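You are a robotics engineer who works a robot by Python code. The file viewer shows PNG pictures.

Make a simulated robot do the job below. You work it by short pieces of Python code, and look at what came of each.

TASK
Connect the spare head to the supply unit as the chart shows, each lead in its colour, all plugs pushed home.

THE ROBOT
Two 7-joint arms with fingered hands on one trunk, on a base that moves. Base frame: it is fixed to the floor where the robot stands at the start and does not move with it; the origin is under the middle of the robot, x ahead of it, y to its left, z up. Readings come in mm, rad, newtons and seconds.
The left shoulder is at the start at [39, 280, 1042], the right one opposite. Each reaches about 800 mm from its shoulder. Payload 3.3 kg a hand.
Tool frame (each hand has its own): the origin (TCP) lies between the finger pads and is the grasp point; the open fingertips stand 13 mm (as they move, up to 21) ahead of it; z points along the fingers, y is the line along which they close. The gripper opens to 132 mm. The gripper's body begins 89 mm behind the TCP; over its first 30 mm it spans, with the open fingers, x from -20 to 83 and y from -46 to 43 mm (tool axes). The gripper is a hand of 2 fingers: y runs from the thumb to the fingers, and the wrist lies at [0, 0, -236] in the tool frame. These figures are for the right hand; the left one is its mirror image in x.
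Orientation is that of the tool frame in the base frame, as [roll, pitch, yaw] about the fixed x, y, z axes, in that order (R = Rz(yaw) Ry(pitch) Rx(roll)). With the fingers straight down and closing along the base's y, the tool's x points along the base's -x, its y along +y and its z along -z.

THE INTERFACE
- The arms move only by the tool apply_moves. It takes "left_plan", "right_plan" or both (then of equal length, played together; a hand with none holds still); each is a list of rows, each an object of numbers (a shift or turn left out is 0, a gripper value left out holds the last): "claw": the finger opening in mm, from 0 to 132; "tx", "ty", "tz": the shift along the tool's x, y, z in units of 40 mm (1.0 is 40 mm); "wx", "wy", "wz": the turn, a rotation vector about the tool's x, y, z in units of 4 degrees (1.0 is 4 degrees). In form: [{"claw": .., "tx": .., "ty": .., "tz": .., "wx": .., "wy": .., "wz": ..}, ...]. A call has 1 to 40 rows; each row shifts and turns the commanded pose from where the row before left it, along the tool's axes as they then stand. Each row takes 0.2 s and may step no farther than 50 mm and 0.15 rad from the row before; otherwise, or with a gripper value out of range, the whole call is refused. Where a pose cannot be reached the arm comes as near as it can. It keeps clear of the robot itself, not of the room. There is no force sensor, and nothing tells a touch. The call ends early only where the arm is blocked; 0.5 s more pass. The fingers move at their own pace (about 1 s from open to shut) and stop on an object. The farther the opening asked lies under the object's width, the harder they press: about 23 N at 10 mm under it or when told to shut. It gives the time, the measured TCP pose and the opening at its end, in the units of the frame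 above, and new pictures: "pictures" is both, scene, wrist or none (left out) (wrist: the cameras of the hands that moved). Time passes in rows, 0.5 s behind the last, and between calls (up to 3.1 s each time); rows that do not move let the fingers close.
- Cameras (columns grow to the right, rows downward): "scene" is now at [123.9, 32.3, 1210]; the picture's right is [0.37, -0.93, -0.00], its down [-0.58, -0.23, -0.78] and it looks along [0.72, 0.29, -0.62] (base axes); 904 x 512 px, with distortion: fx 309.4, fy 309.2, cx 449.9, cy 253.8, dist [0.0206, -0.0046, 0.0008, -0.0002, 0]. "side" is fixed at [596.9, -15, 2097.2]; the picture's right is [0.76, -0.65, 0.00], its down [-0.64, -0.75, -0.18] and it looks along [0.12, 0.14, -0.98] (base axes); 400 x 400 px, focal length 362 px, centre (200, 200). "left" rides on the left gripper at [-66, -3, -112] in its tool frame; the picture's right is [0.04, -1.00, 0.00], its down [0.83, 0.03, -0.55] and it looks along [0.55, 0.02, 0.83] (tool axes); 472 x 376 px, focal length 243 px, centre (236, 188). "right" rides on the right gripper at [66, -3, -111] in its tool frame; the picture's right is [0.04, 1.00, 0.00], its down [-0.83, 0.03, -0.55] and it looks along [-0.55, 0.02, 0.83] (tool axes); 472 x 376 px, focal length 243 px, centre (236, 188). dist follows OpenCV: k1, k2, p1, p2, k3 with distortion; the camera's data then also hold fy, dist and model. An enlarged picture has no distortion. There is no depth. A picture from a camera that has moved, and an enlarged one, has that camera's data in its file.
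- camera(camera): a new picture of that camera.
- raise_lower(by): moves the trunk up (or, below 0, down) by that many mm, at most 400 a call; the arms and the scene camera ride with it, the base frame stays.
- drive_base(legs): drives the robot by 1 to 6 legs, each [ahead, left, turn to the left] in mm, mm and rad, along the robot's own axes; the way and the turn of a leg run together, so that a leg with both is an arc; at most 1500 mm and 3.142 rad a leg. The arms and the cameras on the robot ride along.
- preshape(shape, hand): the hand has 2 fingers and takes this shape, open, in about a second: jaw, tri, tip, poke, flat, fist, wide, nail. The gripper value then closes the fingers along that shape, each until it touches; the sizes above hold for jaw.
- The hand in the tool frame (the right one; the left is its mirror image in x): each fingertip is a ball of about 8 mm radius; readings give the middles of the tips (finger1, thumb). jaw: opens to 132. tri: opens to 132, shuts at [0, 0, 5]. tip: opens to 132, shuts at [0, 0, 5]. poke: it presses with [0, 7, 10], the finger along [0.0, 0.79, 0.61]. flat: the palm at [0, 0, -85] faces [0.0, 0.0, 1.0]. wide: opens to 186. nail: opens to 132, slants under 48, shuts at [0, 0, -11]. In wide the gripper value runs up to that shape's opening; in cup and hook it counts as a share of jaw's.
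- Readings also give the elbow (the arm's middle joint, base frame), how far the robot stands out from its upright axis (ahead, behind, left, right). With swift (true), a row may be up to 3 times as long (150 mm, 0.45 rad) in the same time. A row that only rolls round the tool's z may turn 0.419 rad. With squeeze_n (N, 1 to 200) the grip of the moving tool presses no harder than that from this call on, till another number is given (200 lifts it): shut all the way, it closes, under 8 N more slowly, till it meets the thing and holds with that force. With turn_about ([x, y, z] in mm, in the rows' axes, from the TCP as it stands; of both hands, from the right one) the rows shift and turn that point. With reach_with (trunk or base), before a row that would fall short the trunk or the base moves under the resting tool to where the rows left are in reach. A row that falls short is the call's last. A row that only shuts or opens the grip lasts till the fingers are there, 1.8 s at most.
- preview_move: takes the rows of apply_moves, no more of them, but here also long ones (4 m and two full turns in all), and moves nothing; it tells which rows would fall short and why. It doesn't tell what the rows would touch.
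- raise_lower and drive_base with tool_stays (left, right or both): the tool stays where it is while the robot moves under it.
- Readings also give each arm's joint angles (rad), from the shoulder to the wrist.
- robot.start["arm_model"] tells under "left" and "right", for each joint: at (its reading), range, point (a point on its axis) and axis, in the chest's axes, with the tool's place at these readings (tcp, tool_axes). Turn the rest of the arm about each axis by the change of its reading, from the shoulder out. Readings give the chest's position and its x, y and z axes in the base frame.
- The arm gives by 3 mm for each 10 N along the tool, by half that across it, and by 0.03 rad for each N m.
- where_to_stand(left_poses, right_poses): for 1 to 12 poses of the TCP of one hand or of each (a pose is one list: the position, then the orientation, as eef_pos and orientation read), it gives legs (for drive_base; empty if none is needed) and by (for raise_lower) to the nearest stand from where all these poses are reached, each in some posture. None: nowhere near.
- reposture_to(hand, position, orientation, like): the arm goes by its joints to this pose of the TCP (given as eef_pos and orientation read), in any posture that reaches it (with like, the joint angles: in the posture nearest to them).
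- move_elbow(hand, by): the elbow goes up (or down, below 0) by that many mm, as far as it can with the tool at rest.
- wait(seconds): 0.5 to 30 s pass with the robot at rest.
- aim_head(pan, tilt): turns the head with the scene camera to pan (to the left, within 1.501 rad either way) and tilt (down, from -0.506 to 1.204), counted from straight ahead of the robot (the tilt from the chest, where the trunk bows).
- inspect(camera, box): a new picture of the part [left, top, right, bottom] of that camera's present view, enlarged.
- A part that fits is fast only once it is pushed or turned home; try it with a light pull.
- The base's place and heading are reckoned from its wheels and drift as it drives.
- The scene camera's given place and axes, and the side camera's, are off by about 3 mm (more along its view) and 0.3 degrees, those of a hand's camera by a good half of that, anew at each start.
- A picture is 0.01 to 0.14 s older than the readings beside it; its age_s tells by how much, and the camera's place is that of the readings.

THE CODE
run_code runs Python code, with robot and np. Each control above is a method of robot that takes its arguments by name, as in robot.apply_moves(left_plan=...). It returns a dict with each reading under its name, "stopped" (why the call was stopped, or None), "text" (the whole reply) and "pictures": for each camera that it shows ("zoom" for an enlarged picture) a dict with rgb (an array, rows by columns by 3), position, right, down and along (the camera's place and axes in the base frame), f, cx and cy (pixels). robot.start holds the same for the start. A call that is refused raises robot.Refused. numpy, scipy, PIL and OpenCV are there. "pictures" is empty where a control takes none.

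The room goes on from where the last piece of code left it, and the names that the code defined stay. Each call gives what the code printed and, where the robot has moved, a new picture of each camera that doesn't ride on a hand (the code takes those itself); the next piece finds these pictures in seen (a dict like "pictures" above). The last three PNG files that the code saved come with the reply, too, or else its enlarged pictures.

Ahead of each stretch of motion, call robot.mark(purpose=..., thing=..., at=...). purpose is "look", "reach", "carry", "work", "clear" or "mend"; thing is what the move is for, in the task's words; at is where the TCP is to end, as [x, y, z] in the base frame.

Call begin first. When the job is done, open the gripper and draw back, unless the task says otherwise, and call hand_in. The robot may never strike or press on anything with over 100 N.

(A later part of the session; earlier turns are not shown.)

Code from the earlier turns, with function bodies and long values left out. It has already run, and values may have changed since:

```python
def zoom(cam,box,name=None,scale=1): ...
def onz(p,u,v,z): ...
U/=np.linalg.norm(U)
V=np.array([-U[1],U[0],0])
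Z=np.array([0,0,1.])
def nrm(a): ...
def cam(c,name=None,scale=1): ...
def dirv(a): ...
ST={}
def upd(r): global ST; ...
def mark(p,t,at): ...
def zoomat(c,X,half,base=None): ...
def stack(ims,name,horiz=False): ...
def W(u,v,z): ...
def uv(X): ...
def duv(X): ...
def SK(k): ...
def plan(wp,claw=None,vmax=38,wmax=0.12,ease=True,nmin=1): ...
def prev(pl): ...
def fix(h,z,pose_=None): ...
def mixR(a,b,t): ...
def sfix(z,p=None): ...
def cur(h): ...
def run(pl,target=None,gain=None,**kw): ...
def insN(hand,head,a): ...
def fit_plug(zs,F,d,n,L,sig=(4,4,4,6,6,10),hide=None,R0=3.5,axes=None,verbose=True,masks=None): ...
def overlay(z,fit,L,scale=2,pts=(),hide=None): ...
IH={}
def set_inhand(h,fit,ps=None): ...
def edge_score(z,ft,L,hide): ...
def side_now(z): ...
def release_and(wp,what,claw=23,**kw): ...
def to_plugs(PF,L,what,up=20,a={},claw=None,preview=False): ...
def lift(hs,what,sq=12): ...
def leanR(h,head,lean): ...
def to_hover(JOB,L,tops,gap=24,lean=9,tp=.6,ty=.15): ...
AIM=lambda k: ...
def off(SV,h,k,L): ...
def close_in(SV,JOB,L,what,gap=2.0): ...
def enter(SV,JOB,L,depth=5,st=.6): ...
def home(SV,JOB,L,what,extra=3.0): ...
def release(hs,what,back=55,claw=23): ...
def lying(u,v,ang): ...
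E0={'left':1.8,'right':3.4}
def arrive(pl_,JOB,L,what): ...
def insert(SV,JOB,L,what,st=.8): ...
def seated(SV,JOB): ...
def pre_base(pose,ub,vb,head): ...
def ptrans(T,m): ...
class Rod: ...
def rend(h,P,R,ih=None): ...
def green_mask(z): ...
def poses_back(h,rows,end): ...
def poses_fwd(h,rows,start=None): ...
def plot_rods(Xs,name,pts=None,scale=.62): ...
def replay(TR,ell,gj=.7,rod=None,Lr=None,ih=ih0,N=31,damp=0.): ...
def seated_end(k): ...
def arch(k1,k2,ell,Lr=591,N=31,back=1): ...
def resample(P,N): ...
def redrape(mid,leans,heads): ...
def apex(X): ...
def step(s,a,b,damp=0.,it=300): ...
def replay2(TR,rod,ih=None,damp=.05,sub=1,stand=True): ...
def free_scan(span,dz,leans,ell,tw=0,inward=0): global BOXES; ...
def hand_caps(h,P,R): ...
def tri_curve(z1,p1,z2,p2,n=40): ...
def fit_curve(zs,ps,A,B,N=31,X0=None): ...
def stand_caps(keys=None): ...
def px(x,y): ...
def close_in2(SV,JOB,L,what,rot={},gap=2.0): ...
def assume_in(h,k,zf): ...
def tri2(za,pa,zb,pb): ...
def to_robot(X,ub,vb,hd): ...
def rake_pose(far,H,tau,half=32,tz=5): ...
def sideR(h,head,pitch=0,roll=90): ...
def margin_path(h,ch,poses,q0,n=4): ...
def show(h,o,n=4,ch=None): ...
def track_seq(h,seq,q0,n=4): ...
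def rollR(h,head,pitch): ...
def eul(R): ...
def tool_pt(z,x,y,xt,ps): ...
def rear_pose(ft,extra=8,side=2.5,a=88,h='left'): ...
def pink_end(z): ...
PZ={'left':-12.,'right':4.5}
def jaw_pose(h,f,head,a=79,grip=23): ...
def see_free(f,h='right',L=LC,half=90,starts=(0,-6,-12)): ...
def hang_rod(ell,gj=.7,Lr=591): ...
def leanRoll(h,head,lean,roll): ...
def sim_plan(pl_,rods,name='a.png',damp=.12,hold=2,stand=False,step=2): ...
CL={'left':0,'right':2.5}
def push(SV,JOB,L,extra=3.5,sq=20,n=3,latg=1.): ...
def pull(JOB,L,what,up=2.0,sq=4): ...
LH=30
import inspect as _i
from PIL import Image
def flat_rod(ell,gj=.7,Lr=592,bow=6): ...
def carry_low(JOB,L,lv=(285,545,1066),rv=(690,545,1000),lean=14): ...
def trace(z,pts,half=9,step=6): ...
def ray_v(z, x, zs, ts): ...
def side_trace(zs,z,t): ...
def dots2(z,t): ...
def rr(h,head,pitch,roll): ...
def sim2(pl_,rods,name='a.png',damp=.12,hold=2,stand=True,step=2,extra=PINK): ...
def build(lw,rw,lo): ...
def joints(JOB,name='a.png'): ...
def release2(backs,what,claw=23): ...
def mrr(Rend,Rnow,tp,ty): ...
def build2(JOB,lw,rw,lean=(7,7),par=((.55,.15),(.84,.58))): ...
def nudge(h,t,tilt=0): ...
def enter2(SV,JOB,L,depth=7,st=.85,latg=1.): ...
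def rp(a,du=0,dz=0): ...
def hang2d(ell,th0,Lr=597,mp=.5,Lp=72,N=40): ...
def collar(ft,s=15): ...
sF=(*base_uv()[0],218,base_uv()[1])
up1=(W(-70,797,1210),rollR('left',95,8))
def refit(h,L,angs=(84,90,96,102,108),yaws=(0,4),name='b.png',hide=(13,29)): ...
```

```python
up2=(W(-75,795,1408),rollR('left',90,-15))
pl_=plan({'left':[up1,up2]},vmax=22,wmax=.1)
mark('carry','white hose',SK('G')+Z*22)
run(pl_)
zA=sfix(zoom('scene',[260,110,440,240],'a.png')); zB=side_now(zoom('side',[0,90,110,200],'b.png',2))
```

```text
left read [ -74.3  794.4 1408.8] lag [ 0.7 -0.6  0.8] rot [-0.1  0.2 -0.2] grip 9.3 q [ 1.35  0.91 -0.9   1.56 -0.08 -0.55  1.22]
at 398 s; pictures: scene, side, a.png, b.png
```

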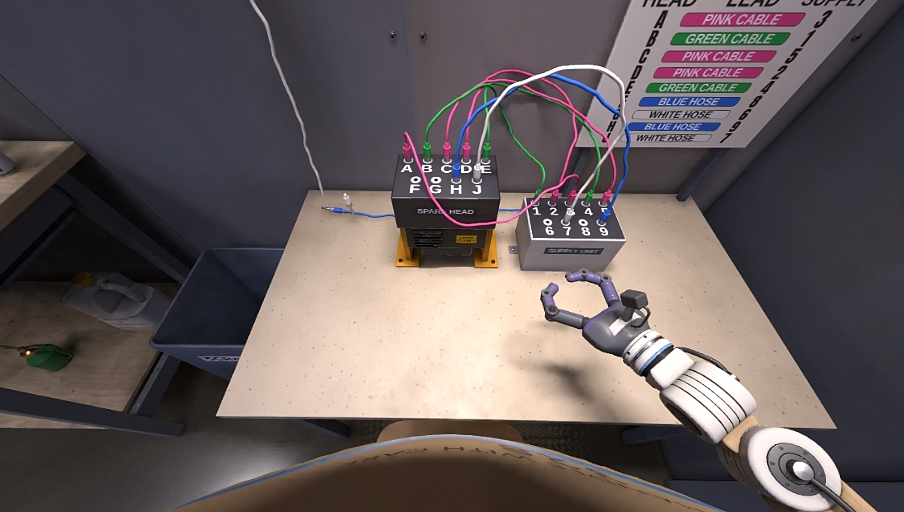

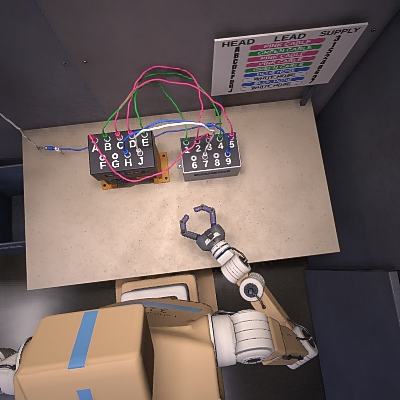

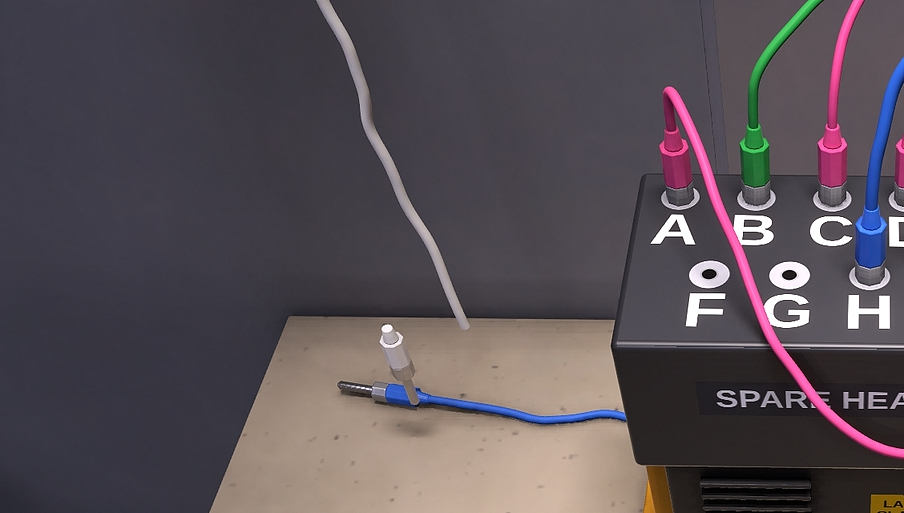

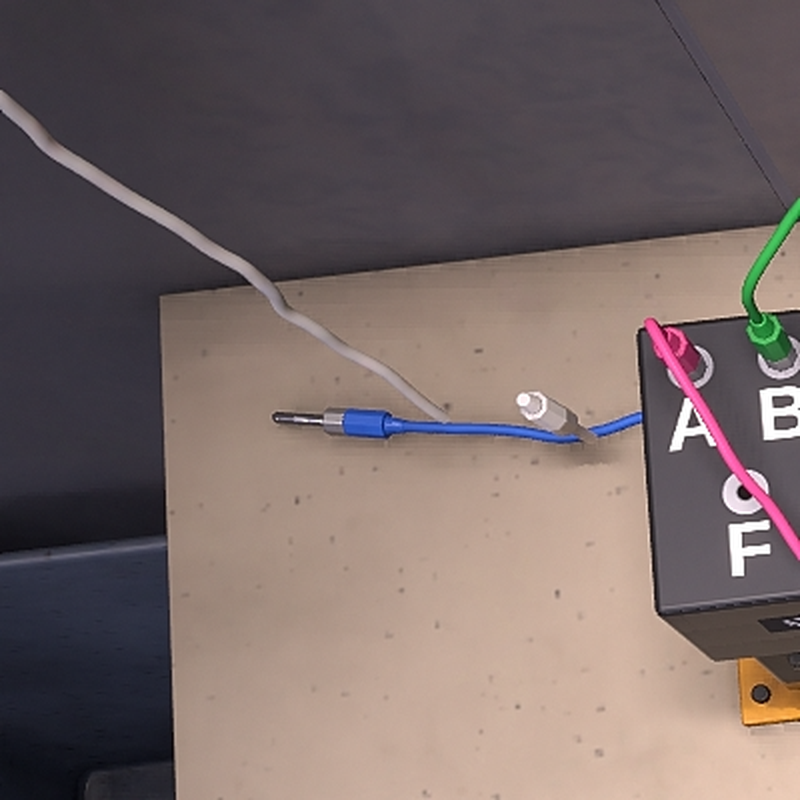

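```python
for zt in (755,765,775,785): print(zt,uv(onz(zA,416,403,zt)).round(),uv(onz(zB,595/2,437/2,zt)).round())
car=[(W(-62,690,1410),rollR('left',85,-16)),(W(10,615,1410),rollR('left',75,-18)),(W(150,600,1405),rollR('left',64,-20))]
pl_=plan({'left':car},vmax=20,wmax=.08); prev(pl_)
```

```text
755 [ -4. 825. 755.] [105. 814. 755.]
765 [  1. 816. 765.] [108. 811. 765.]
775 [  6. 806. 775.] [111. 807. 775.]
785 [ 11. 797. 785.] [114. 803. 785.]
rows 20 | every row is in reach
left fingertips at the last pose, as now bent (base frame): [[422.0, 412.0, 1411.0], [429.0, 417.0, 1388.0]]
at 401 s; pictures: scene, side
```

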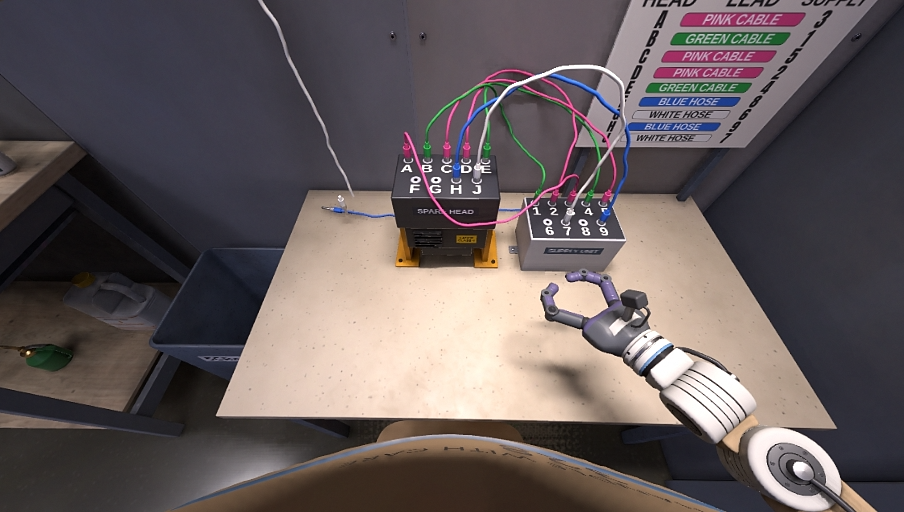

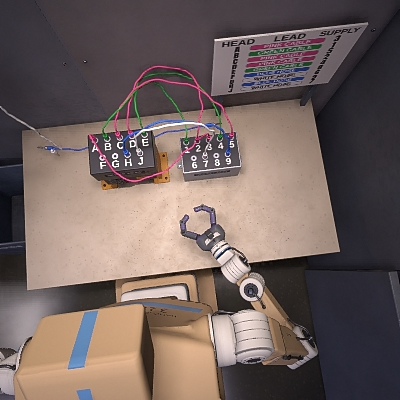

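```python
car=[(W(-62,690,1408),rollR('left',85,-16)),(W(10,615,1402),rollR('left',75,-18)),(W(135,600,1392),rollR('left',65,-20)),(W(152,600,1371),rollR('left',64,-20))]
Pr,Rr=cur('right'); Rg=insN('right',132,79); pg=W(352,455,815)
wr=[(Pr*.8+pg*.2,mixR(Rr,Rg,.2)),(Pr*.45+pg*.55,mixR(Rr,Rg,.55)),(Pr*.1+pg*.9,mixR(Rr,Rg,.9)),(pg,Rg)]
pl_=plan({'left':car,'right':wr},claw={'right':40},vmax=20,wmax=.08); prev(pl_)
track_seq('right',[(sF,cur('right')),(sF,wr[-1]),(sF,(W(255,545,791),Rg))],ST['right_joint angles'],n=6)
```

```text
rows 21 | every row is in reach
left fingertips at the last pose, as now bent (base frame): [[424.0, 411.0, 1377.0], [431.0, 416.0, 1354.0]]
right fingertips at the last pose, as now bent (base frame): [[555.0, 187.0, 817.0], [517.0, 178.0, 817.0]]
   0 [496. 498. 946.] [-0.43  0.56 -0.27  2.23 -0.1  -0.26  1.93] m 0.28 e 0.0 elbow [ 748.   68. 1023.]
   1 [352. 455. 815.] [-0.28  0.24 -0.59  1.59 -0.1   0.17  1.56] m 0.36 e 0.0 elbow [655.  91. 981.]
   2 [255. 545. 791.] [ 0.1  -0.07 -0.69  1.03 -0.03  0.24  1.56] m 0.33 e 0.0 elbow [562. 197. 975.]
at 405 s; pictures: scene, side
```

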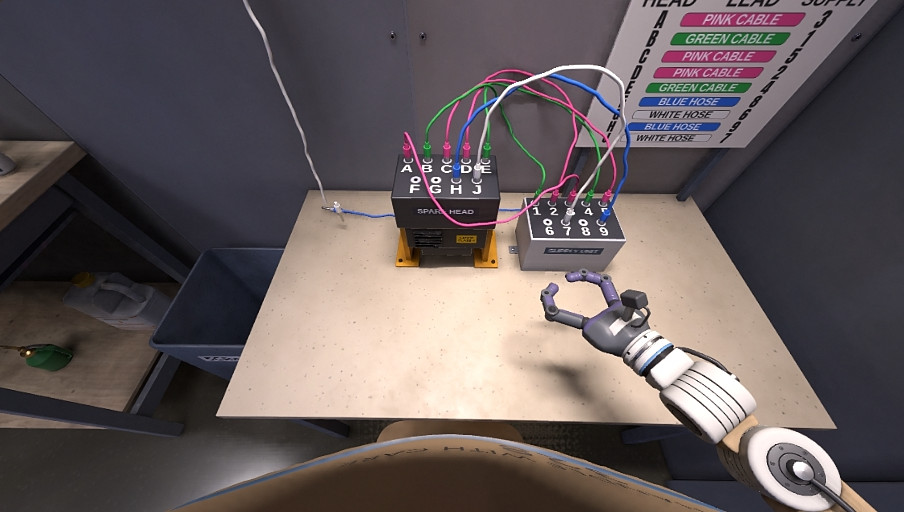

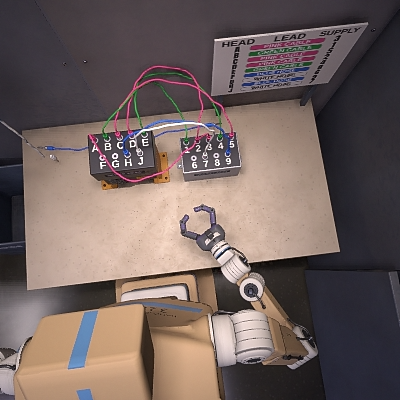

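```python
car=[(W(-75,690,1408),rollR('left',86,-16)),(W(-20,612,1404),rollR('left',76,-18)),(W(132,598,1392),rollR('left',65,-20)),(W(152,600,1371),rollR('left',64,-20))]
pl_=plan({'left':car,'right':wr},claw={'right':40},vmax=20,wmax=.08); t_=robot.preview_move(**pl_)['text']; print(t_[:100])
if t_.startswith('every'):
    mark('reach','white hose',W(255,545,791))
    upd(robot.preshape(shape='jaw',hand='right')); PZ['right']=4.5; CL['right']=2.5; E0['right']=0
    mark('carry','white hose',car[-1][0])
    run(pl_)
    zA=sfix(zoomat('scene',W(255,545,790),90,sfix(cam('scene')))); Image.fromarray(np.array(zA['rgb']).astype(np.uint8)).save('a.png'); cam('right','b.png',2)
```

```text
every row is in reach
left fingertips at the last pose, as now bent (base frame): [[425.0, 412.0, 13
left read [ 152.8  602.7 1372. ] lag [0.8 2.7 1. ] rot [0.  0.1 0.2] grip 9.1 q [ 1.05  0.88 -0.88  2.4   0.18 -0.85  1.07]
right read [351.2 455.1 815.3] lag [-0.8  0.1  0.3] rot [-0.1  0.1  0. ] grip 40.6 q [-0.3   0.24 -0.58  1.62 -0.11  0.16  1.56]
at 415 s; pictures: scene, side, a.png, b.png
```

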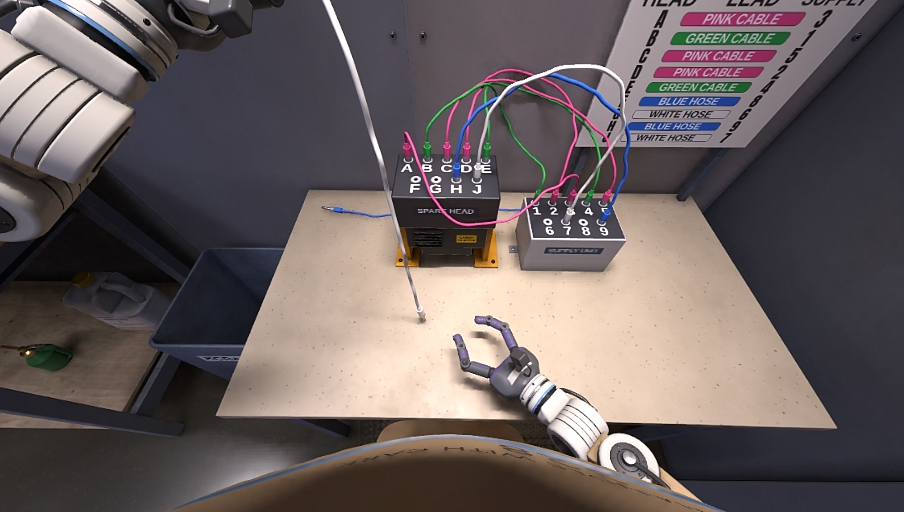

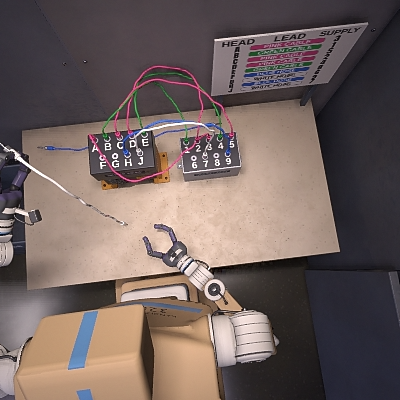

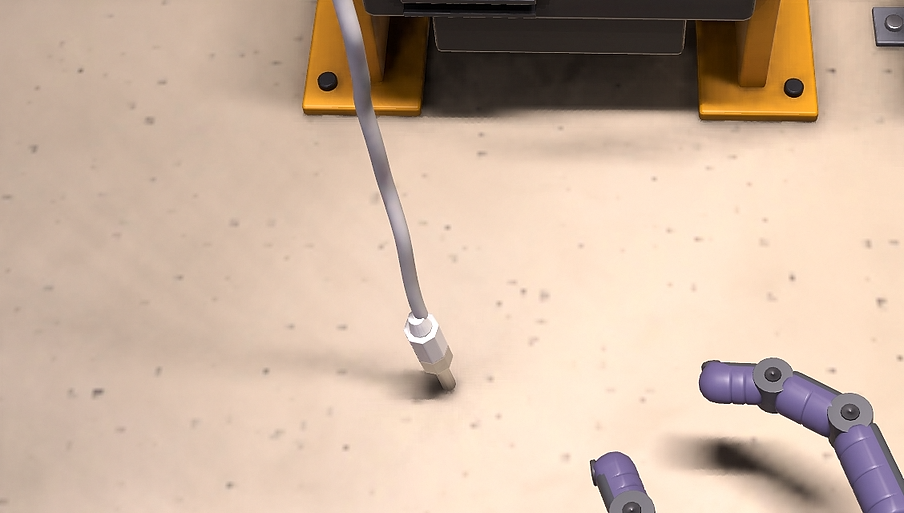

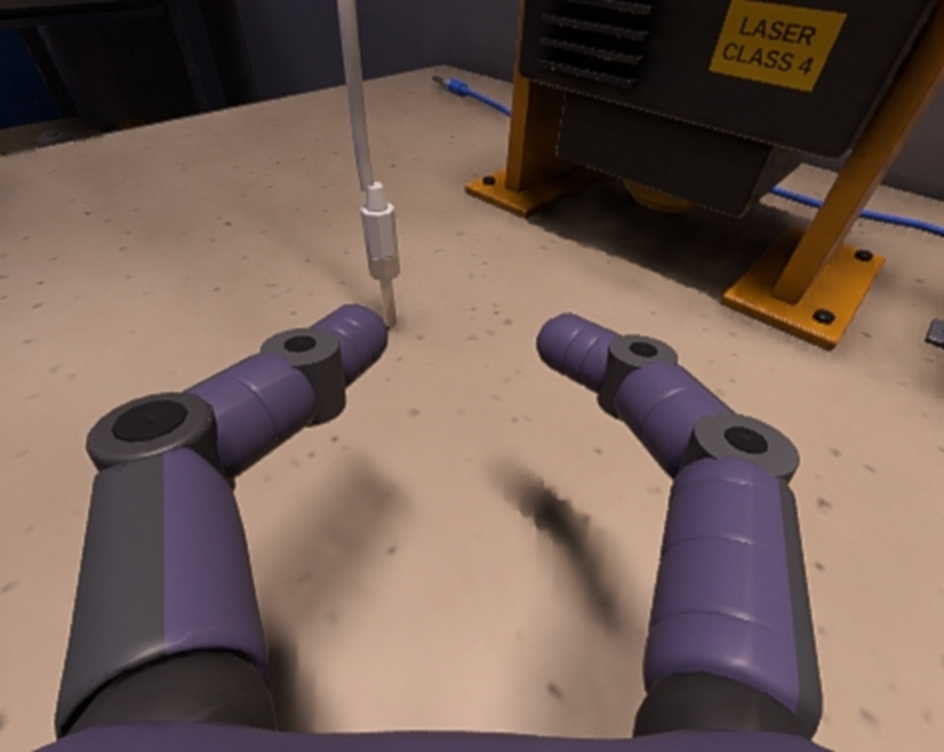

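```python
zA=sfix(zoomat('scene',W(245,505,775),34,sfix(cam('scene')))); zR=fix('right',zoomat('right',W(245,505,775),70,fix('right',cam('right')))); zS=side_now(zoomat('side',W(245,505,775),18,side_now(cam('side'))))
stack([Image.fromarray(np.array(z['rgb']).astype(np.uint8)) for z in (zA,zR,zS)],'a.png',True)
```

```text
at 420 s; pictures: a.png
```

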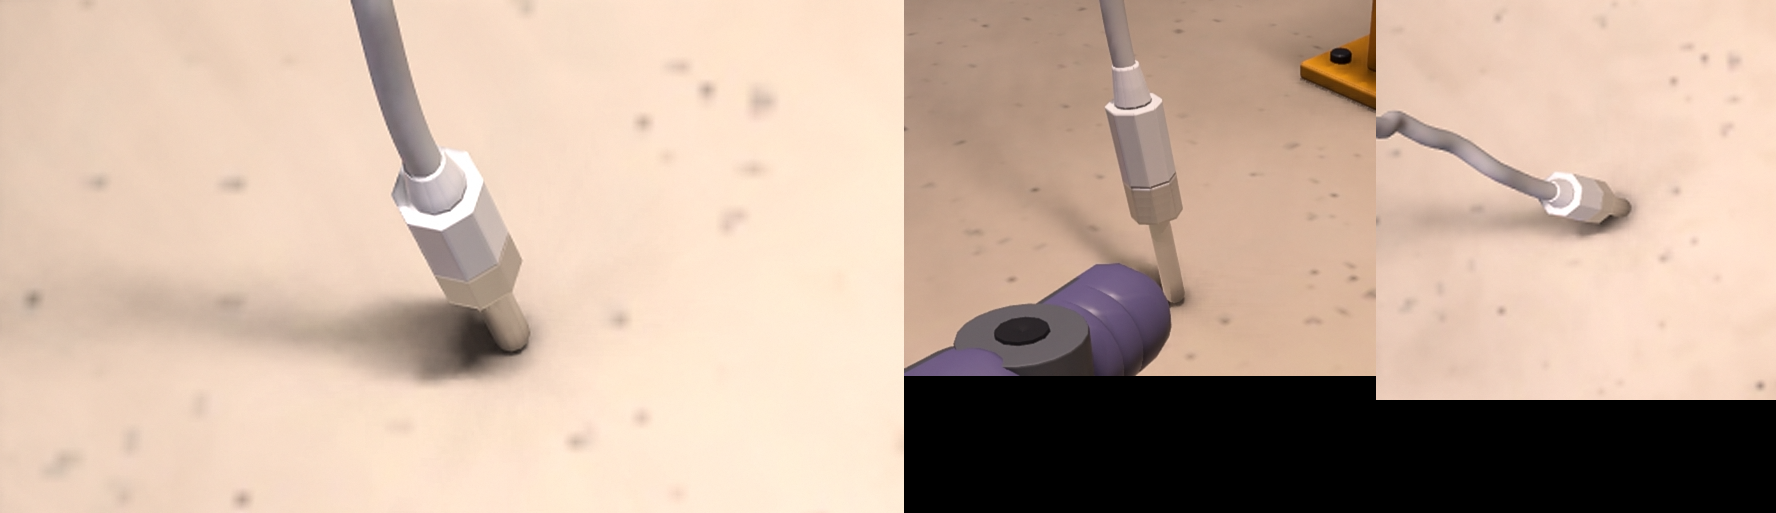

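```python
t1,e1=tri2(zA,(513,338),zR,(1174-904,296)); t2,e2=tri2(zA,(424,170),zR,(1124-904,64)); print(t1,e1,t2,e2)
tp=W(*t1); rl=W(*t2); d=nrm(tp-rl); F=rl+d*42; c=[]
for hd in (110,125,140):
    f=fit_plug([zA,zR,zS],F,d,-dirv(hd),LH,sig=(3,3,3,4,4,12),R0=2.5,verbose=False); c.append((edge_score(zA,f,LH,None)+edge_score(zR,f,LH,None),f))
    print(hd,round(float(c[-1][0]),2),uv(f[0]).round(1),np.degrees(duv(f[1])[:2]).round(1),'n heading %.1f'%np.degrees(np.arctan2(-f[2]@V,-f[2]@U)))
f=max(c,key=lambda x:x[0])[1]
stack([overlay(z,f,LH,scale=1) for z in (zA,zR,zS)],'a.png',True)
```

```text
[252.4 506.9 739.2] 0.4 [243.2 505.2 809.2] 1.3
110 1.22 [248.5 506.7 767.6] [7.9 0.8] n heading 120.0
125 1.22 [248.5 506.7 767.6] [7.9 0.8] n heading 120.1
140 1.22 [248.5 506.7 767.6] [7.9 0.8] n heading 120.2
at 420 s; pictures: a.png
```

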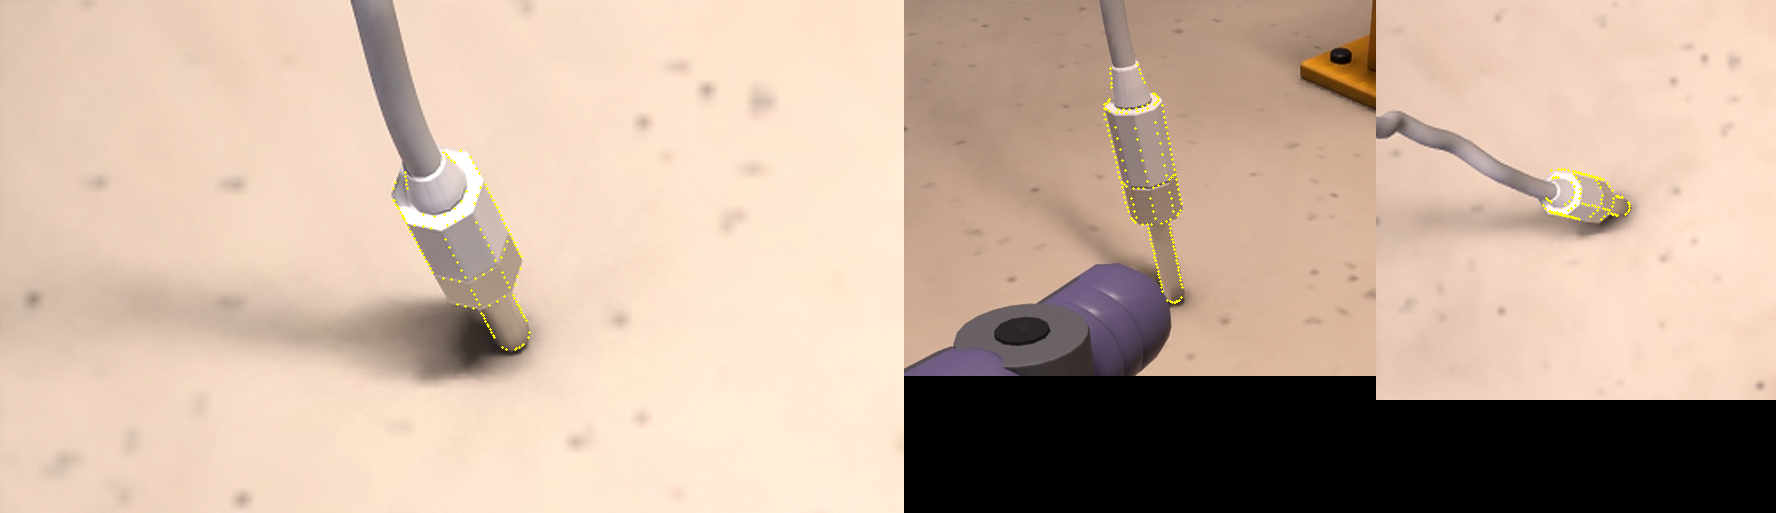

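```python
for hd in (120,124,128,132):
    gp_=jaw_pose('right',f,hd,a=79); zt=gp_[1][:,2]
    pl_=plan({'right':[(gp_[0]-zt*75+Z*3,mixR(cur('right')[1],gp_[1],.75)),(gp_[0]-zt*25,gp_[1]),gp_]},claw={'right':28},vmax=20,wmax=.08)
    print(hd,uv(gp_[0]).round(1),'wrist',uv(gp_[0]-zt*236).round(),robot.preview_move(**pl_)['text'].split('\n')[0][:160])
```

```text
120 [247.8 502.8 791.5] wrist [356. 302. 849.] right hand would fall short: row 5, 6, 7, 8, 9, 10 (row 5: the arm would meet the robot's body; short by 5.0 mm and 0.017 rad; the last pose is in reach with th
124 [248.  503.  791.6] wrist [370. 310. 851.] every row is in reach
128 [248.3 503.2 791.6] wrist [383. 320. 853.] every row is in reach
132 [248.5 503.5 791.6] wrist [396. 331. 855.] every row is in reach
at 423 s; pictures: scene, side
```

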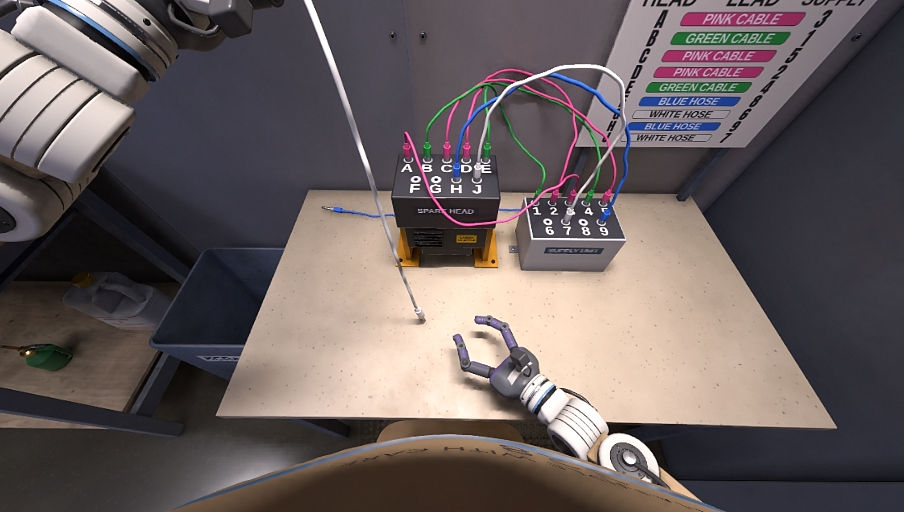

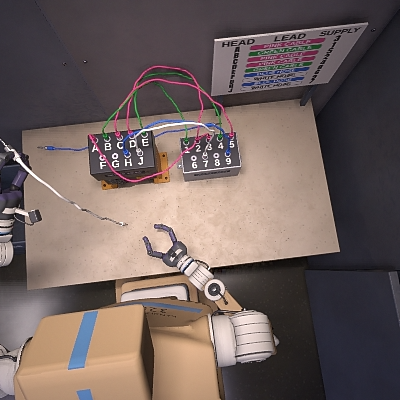

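```python
zA=sfix(zoomat('scene',W(245,505,775),34,sfix(cam('scene')))); zR=fix('right',zoomat('right',W(245,505,775),70,fix('right',cam('right')))); zS=side_now(zoomat('side',W(245,505,775),18,side_now(cam('side'))))
f=fit_plug([zA,zR,zS],*f,LH,sig=(3,3,3,4,4,12),R0=3.5,verbose=True); print(uv(f[0]).round(1),np.degrees(duv(f[1])[:2]).round(1),'n heading %.1f'%np.degrees(np.arctan2(-f[2]@V,-f[2]@U)),edge_score(zR,f,LH,None))
HD=127; gp_=jaw_pose('right',f,HD,a=79); zt=gp_[1][:,2]
pl_=plan({'right':[(gp_[0]-zt*68+Z*3+U*6,mixR(cur('right')[1],gp_[1],.75)),(gp_[0]-zt*22,gp_[1])]},claw={'right':28},vmax=20,wmax=.08)
t_=robot.preview_move(**pl_)['text']; print(t_[:100])
if t_.startswith('every'):
    mark('reach','white hose',gp_[0]); run(pl_); f=see_free(f,L=LH,half=100,starts=(0,-3,3))
```

```text
fit dp [ -0.1  -3.9   0.3  -1.6   4.4 -44.6] n [137, 168, 121] rms 0.68
[246.6 505.4 767.5] [11.7  3.2] n heading 164.5 0.5960858
every row is in reach
right fingertips at the last pose, as now bent (base frame): [[494.0, 274.0, 8
right read [256.6 482.9 797.7] lag [-0.2 -0.4  0.6] rot [-0.1  0.1  0.1] grip 27.5 q [-0.21 -0.1  -0.68  1.34  0.12  0.09  1.19]
score 0.39 [244.1 505.3 767. ] tilt [16.3  1.8] grip point in tool [ 0.1 -3.6 29.8]
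at 433 s; pictures: scene, side, a.png
```

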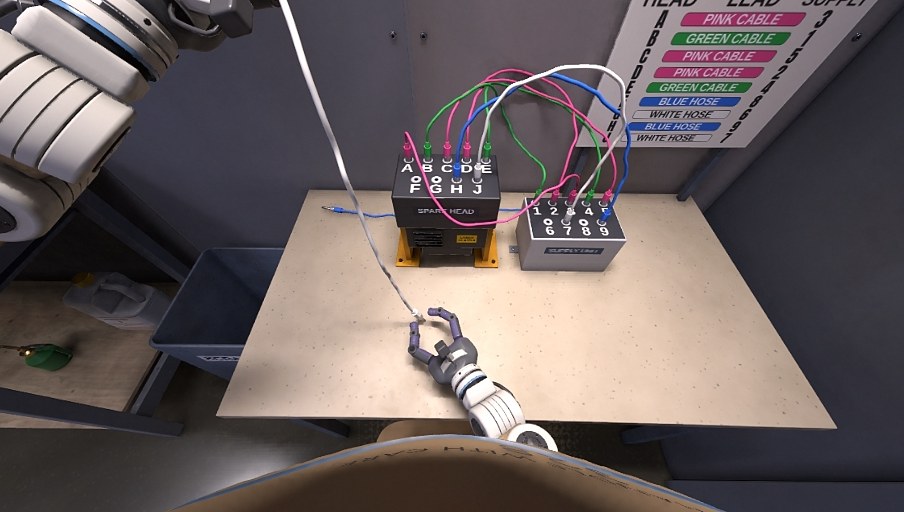

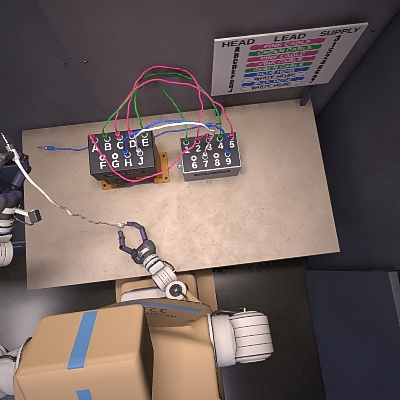

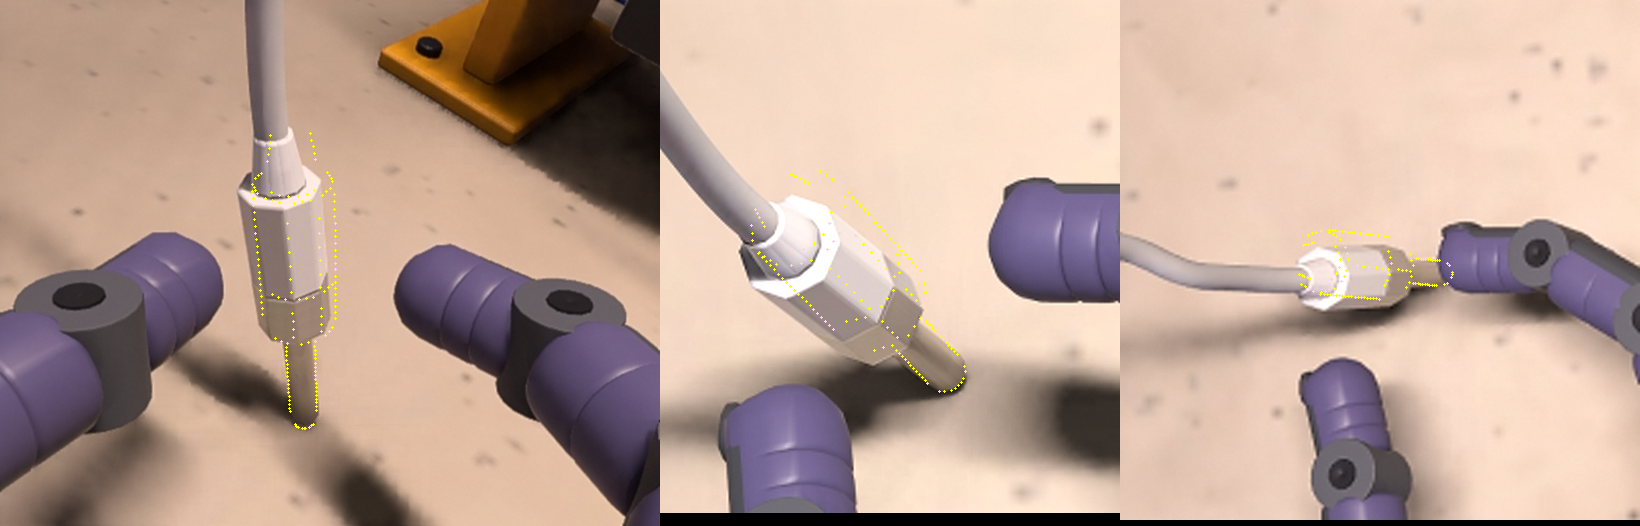

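```python
z=fix('left',cam('left')); zl=zoom('left',[150,110,330,300]); zs=zoom('side',[0,125,60,185])
stack([Image.fromarray(np.array(z['rgb']).astype(np.uint8)).resize((944,752)),Image.fromarray(np.array(zs['rgb']).astype(np.uint8)).resize((752,752))],'a.png',True)
upd(robot.camera(camera='left')) if False else None
print(ST['left_grip_width'])
```

```text
9.2
at 436 s; pictures: a.png
```

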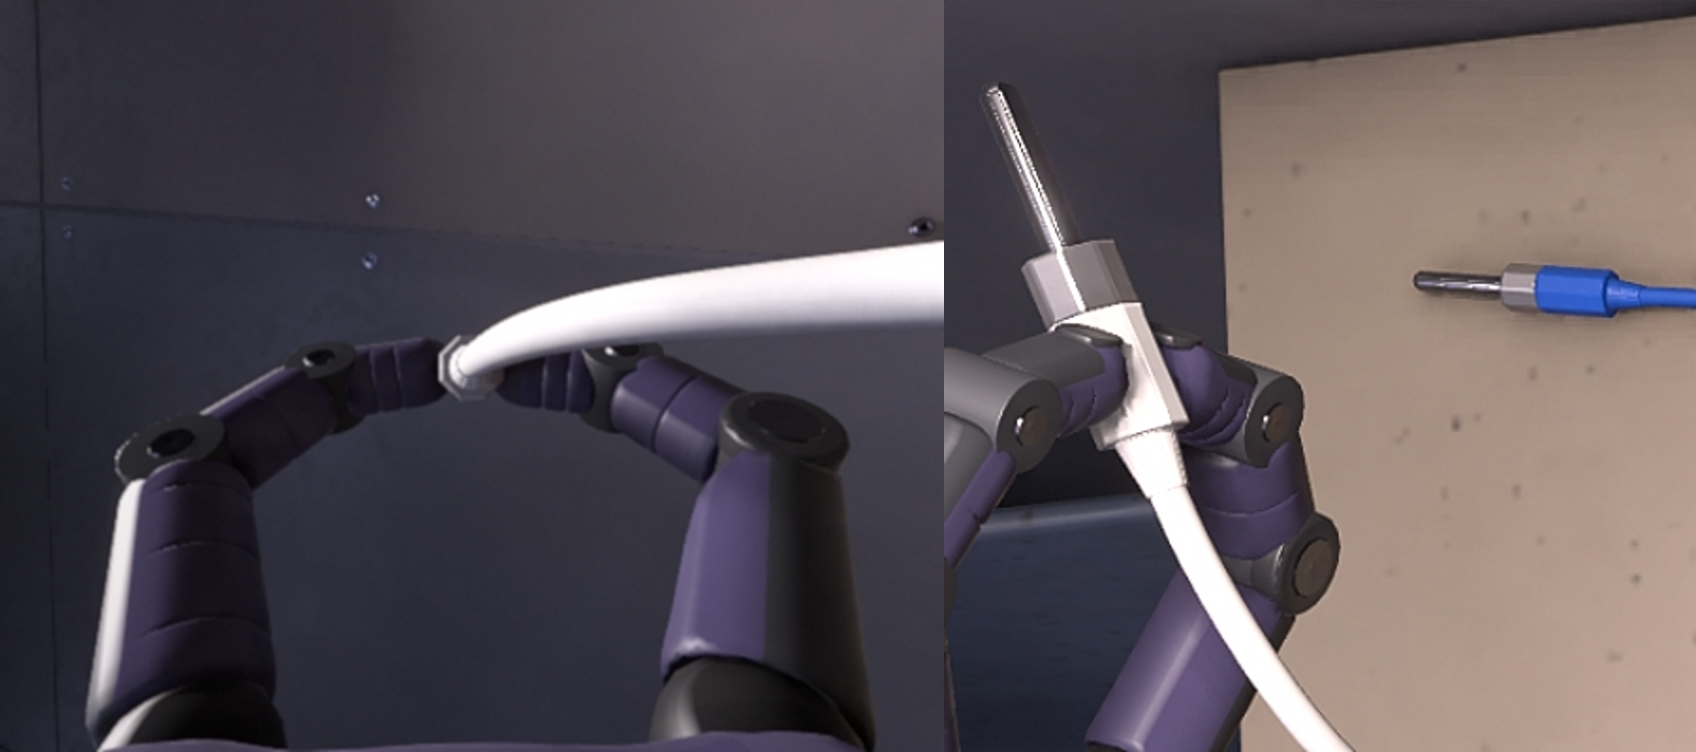

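```python
TIP=W(252.4,506.9,738.6)
def three(X):
    return [sfix(zoomat('scene',X,32,b_sc)),fix('right',zoomat('right',X,100,fix('right',b_r))),side_now(zoomat('side',X,18,b_sd))]
b_sc=sfix(cam('scene')); b_r=cam('right'); b_sd=side_now(cam('side'))
def stand_fit(zs,tilts,hd=122):
    c=[]
    for tu,tv in tilts:
        d=nrm(U*np.sin(np.radians(tu))+V*np.sin(np.radians(tv))-Z*np.cos(np.radians(np.hypot(tu,tv))))
        g=fit_plug(zs,TIP-d*30,d,-dirv(hd),LH,sig=(2,3,3,4,4,10),R0=2.2,verbose=False); c.append((sum(edge_score(z,g,LH,None) for z in zs[:2]),g))
    s,g=max(c,key=lambda x:x[0]); print([round(float(x[0]),2) for x in c],uv(g[0]).round(1),'tilt',np.degrees(duv(g[1])[:2]).round(1),'n heading %.1f'%np.degrees(np.arctan2(-g[2]@V,-g[2]@U)),'tip',uv(g[0]+g[1]*30).round(1))
    return s,g
zs=three(W(243,506,778))
s,f=stand_fit(zs,[(18,4),(21,5),(24,6),(21,9),(18,8),(27,8)])
stack([overlay(z,f,LH,scale=1) for z in zs],'a.png',True)
gp_=jaw_pose('right',f,HD,a=81); zt=gp_[1][:,2]
pl_=plan({'right':[(gp_[0]-zt*14,mixR(cur('right')[1],gp_[1],.8)),gp_]},vmax=10,wmax=.06)
t_=robot.preview_move(**pl_)['text']; print(t_[:150],uv(gp_[0]))
if s>1.05 and t_.startswith('every'):
    run(pl_); f=see_free(f,L=LH,half=100,starts=(0,2.5))
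```

```text
[1.13, 1.13, 1.13, 0.62, 1.13, 0.6] [241.6 503.7 768. ] tilt [20.1  4.5] n heading 99.9 tip [252.1 506.  740. ]
right hand would fall short: row 4, 5 (row 4: the arm would meet the robot's body; short by 5.0 mm and 0.017 rad; another posture of the arm reaches t [236.29 498.55 790.95]
at 444 s; pictures: scene, side, a.png
```

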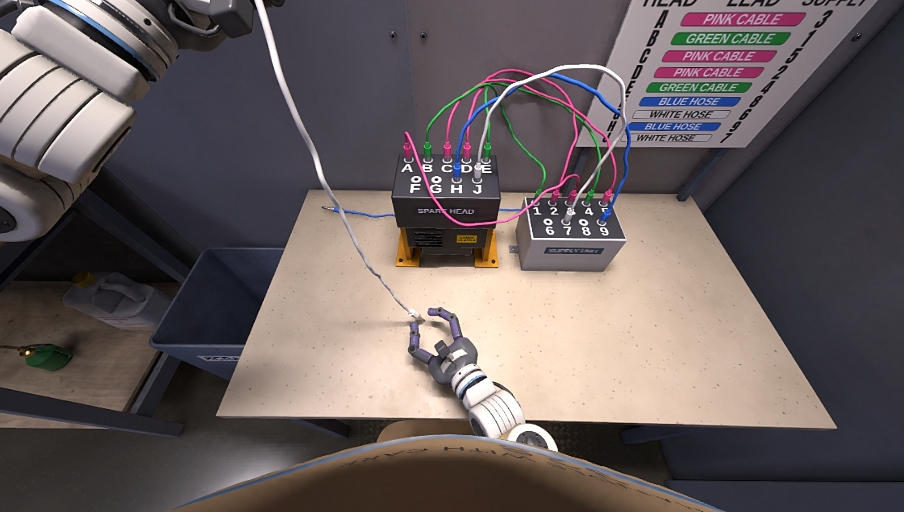

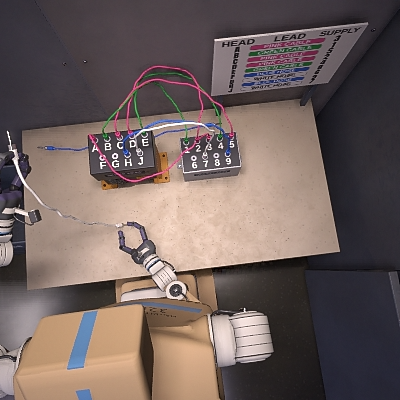

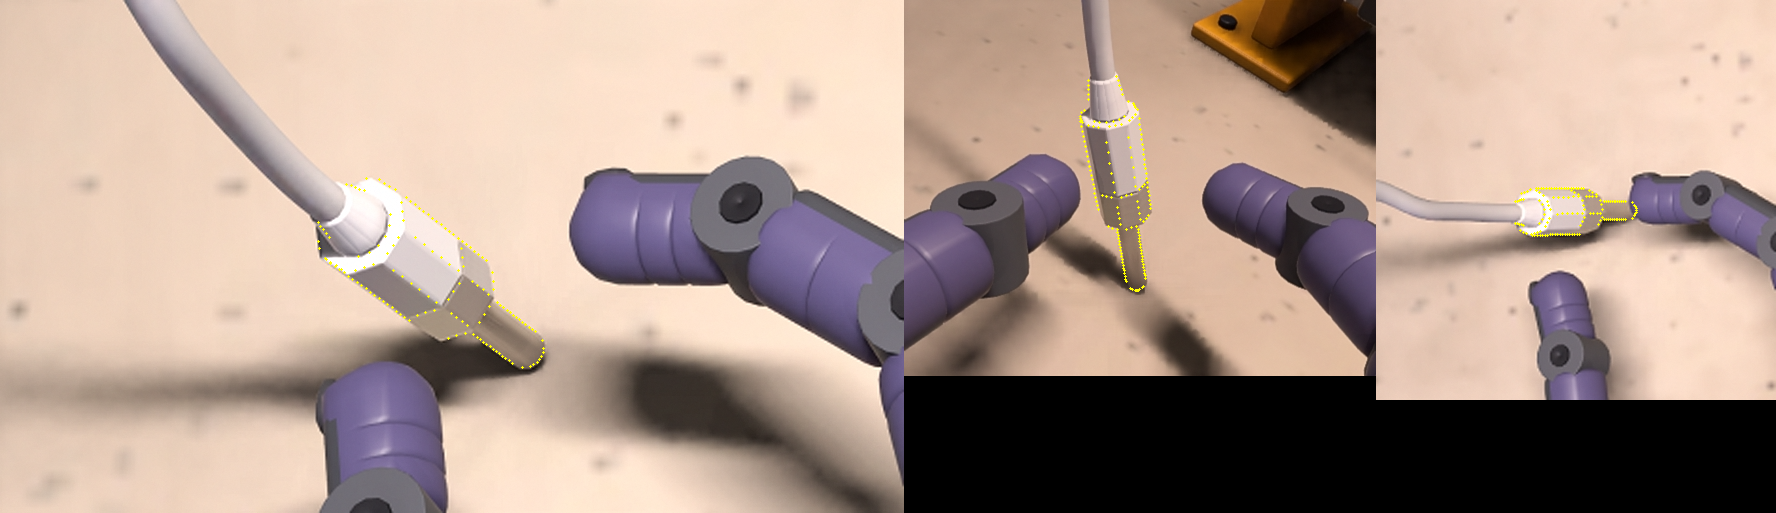

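```python
def a_eq(R):
    g=R.T@-Z; return np.degrees(np.arctan2(-g[0],-g[2])),np.hypot(g[0],g[2])
for p,o in [((175,600,1400),(66,10,-30)),((175,600,1400),(70,20,-30)),((180,590,1400),(74,15,-25)),((190,580,1410),(70,25,-40)),((170,590,1400),(80,15,-25)),((190,570,1415),(66,5,-45))]:
    R=rr('left',*o); print(p,o,'a_eq %.0f strength %.2f'%a_eq(R))
    track_seq('left',[(sF,cur('left')),(sF,(W(*p),R))],ST['left_joint angles'],n=8)
    print('     ',robot.preview_move(**plan({'left':[(W(*p),R)]},vmax=15,wmax=.07))['text'].split('\n')[0][:140])
```

```text
(175, 600, 1400) (66, 10, -30) a_eq 109 strength 0.52
   0 [ 153.  602. 1372.] [ 1.04  0.89 -0.88  2.4   0.19 -0.84  1.07] m 0.11 e 0.2 elbow [-175.  327. 1173.]
   1 [ 175.  600. 1400.] [ 2.27  0.77 -1.33  2.18 -1.18 -0.43  2.12] m 0.11 e 0.2 elbow [-144.  321. 1410.]
      every row is in reach
(175, 600, 1400) (70, 20, -30) a_eq 126 strength 0.58
   0 [ 153.  602. 1372.] [ 1.04  0.89 -0.88  2.4   0.19 -0.84  1.07] m 0.11 e 0.2 elbow [-175.  327. 1173.]
   1 [ 175.  600. 1400.] [ 2.52  0.65 -1.56  2.02 -1.19 -0.18  2.21] m 0.11 e 0.2 elbow [-115.  296. 1461.]
      every row is in reach
(180, 590, 1400) (74, 15, -25) a_eq 122 strength 0.48
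   0 [ 153.  602. 1372.] [ 1.04  0.89 -0.88  2.4   0.19 -0.84  1.07] m 0.11 e 0.2 elbow [-175.  327. 1173.]
   1 [ 180.  590. 1400.] [ 2.62  0.59 -1.67  2.15 -1.2  -0.3   2.52] m 0.10 e 0.2 elbow [-100.  282. 1481.]
      every row is in reach
(190, 580, 1410) (70, 25, -40) a_eq 126 strength 0.72
   0 [ 153.  602. 1372.] [ 1.04  0.89 -0.88  2.4   0.19 -0.84  1.07] m 0.11 e 0.2 elbow [-175.  327. 1173.]
   1 [ 190.  580. 1410.] [ 2.64  0.57 -1.61  1.94 -1.2  -0.01  2.08] m 0.10 e 0.2 elbow [ -94.  278. 1487.]
      every row is in reach
(170, 590, 1400) (80, 15, -25) a_eq 122 strength 0.48
   0 [ 153.  602. 1372.] [ 1.04  0.89 -0.88  2.4   0.19 -0.84  1.07] m 0.11 e 0.2 elbow [-175.  327. 1173.]
   1 [ 170.  590. 1400.] [ 2.72  0.5  -1.77  2.14 -1.23 -0.29  2.67] m 0.09 e 0.3 elbow [ -77.  267. 1502.]
      every row is in reach
(190, 570, 1415) (66, 5, -45) a_eq 97 strength 0.71
   0 [ 153.  602. 1372.] [ 1.04  0.89 -0.88  2.4   0.19 -0.84  1.07] m 0.11 e 0.2 elbow [-175.  327. 1173.]
   1 [ 190.  570. 1415.] [ 2.42  0.73 -1.43  2.31 -1.19 -0.5   2.07] m 0.09 e 0.2 elbow [-136.  303. 1437.]
      every row is in reach
at 451 s; pictures: scene, side
```

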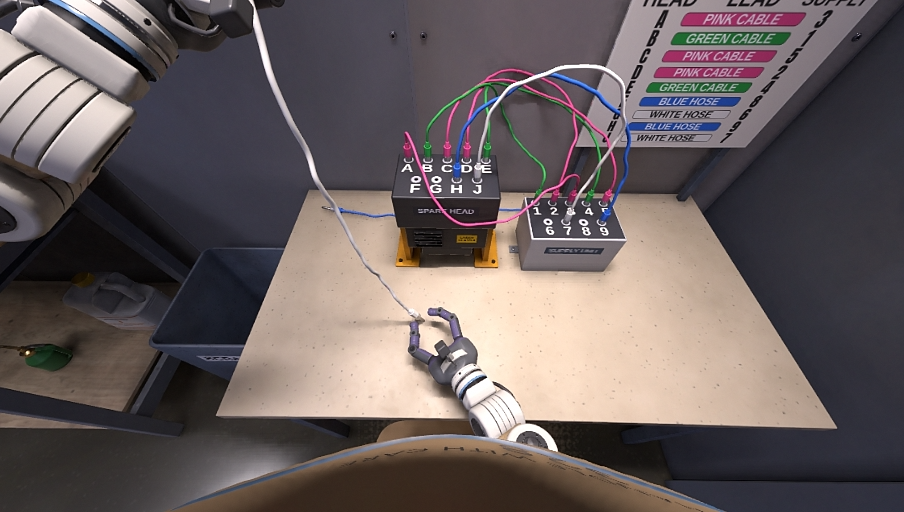

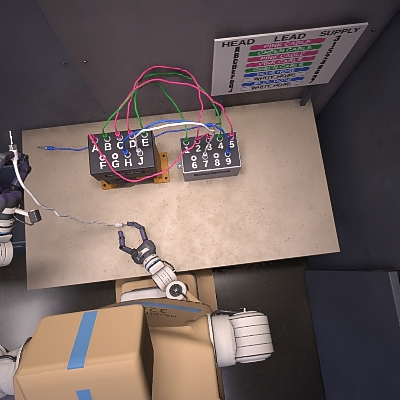

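```python
R1=rr('left',68,17,-32); print(a_eq(R1))
Pr,Rr=cur('right'); pg=(W(335,455,812),insN('right',130,79))
wl=[(W(205,612,1378),mixR(cur('left')[1],R1,.5)),(W(245,612,1396),R1)]
pl_=plan({'left':wl,'right':[((Pr+pg[0])/2-V*6,mixR(Rr,pg[1],.5)),pg]},vmax=9,wmax=.05)
t_=robot.preview_move(**pl_)['text']; print(t_[:150],len(pl_['left_plan']))
if t_.startswith('every'):
    mark('mend','white hose',W(190,565,1400)); run(pl_)
    z=fix('left',cam('left')); zs=zoom('side',[0,110,150,260])
    stack([Image.fromarray(np.array(z['rgb']).astype(np.uint8)).resize((944,752)),Image.fromarray(np.array(zs['rgb']).astype(np.uint8)).resize((752,752))],'a.png',True)
```

```text
(np.float64(119.98229068871977), np.float64(0.5850566488049885))
every row is in reach
left fingertips at the last pose, as now bent (base frame): [[519.0, 372.0, 1407.0], [506.0, 378.0, 1387.0]]
right fingertips at 19
left read [ 243.9  611.3 1394.7] lag [-1.1 -0.7 -1.3] rot [ 0.1  0.1 -0.1] grip 9.0 q [ 2.39  0.44 -1.46  1.95 -1.24 -0.35  2.24]
right read [337.  454.2 809.3] lag [ 2.  -0.8 -2.7] rot [ 0.4 -0.2 -0.3] grip 27.5 q [-0.31  0.17 -0.6   1.57 -0.06  0.17  1.5 ]
at 460 s; pictures: scene, side, a.png
```

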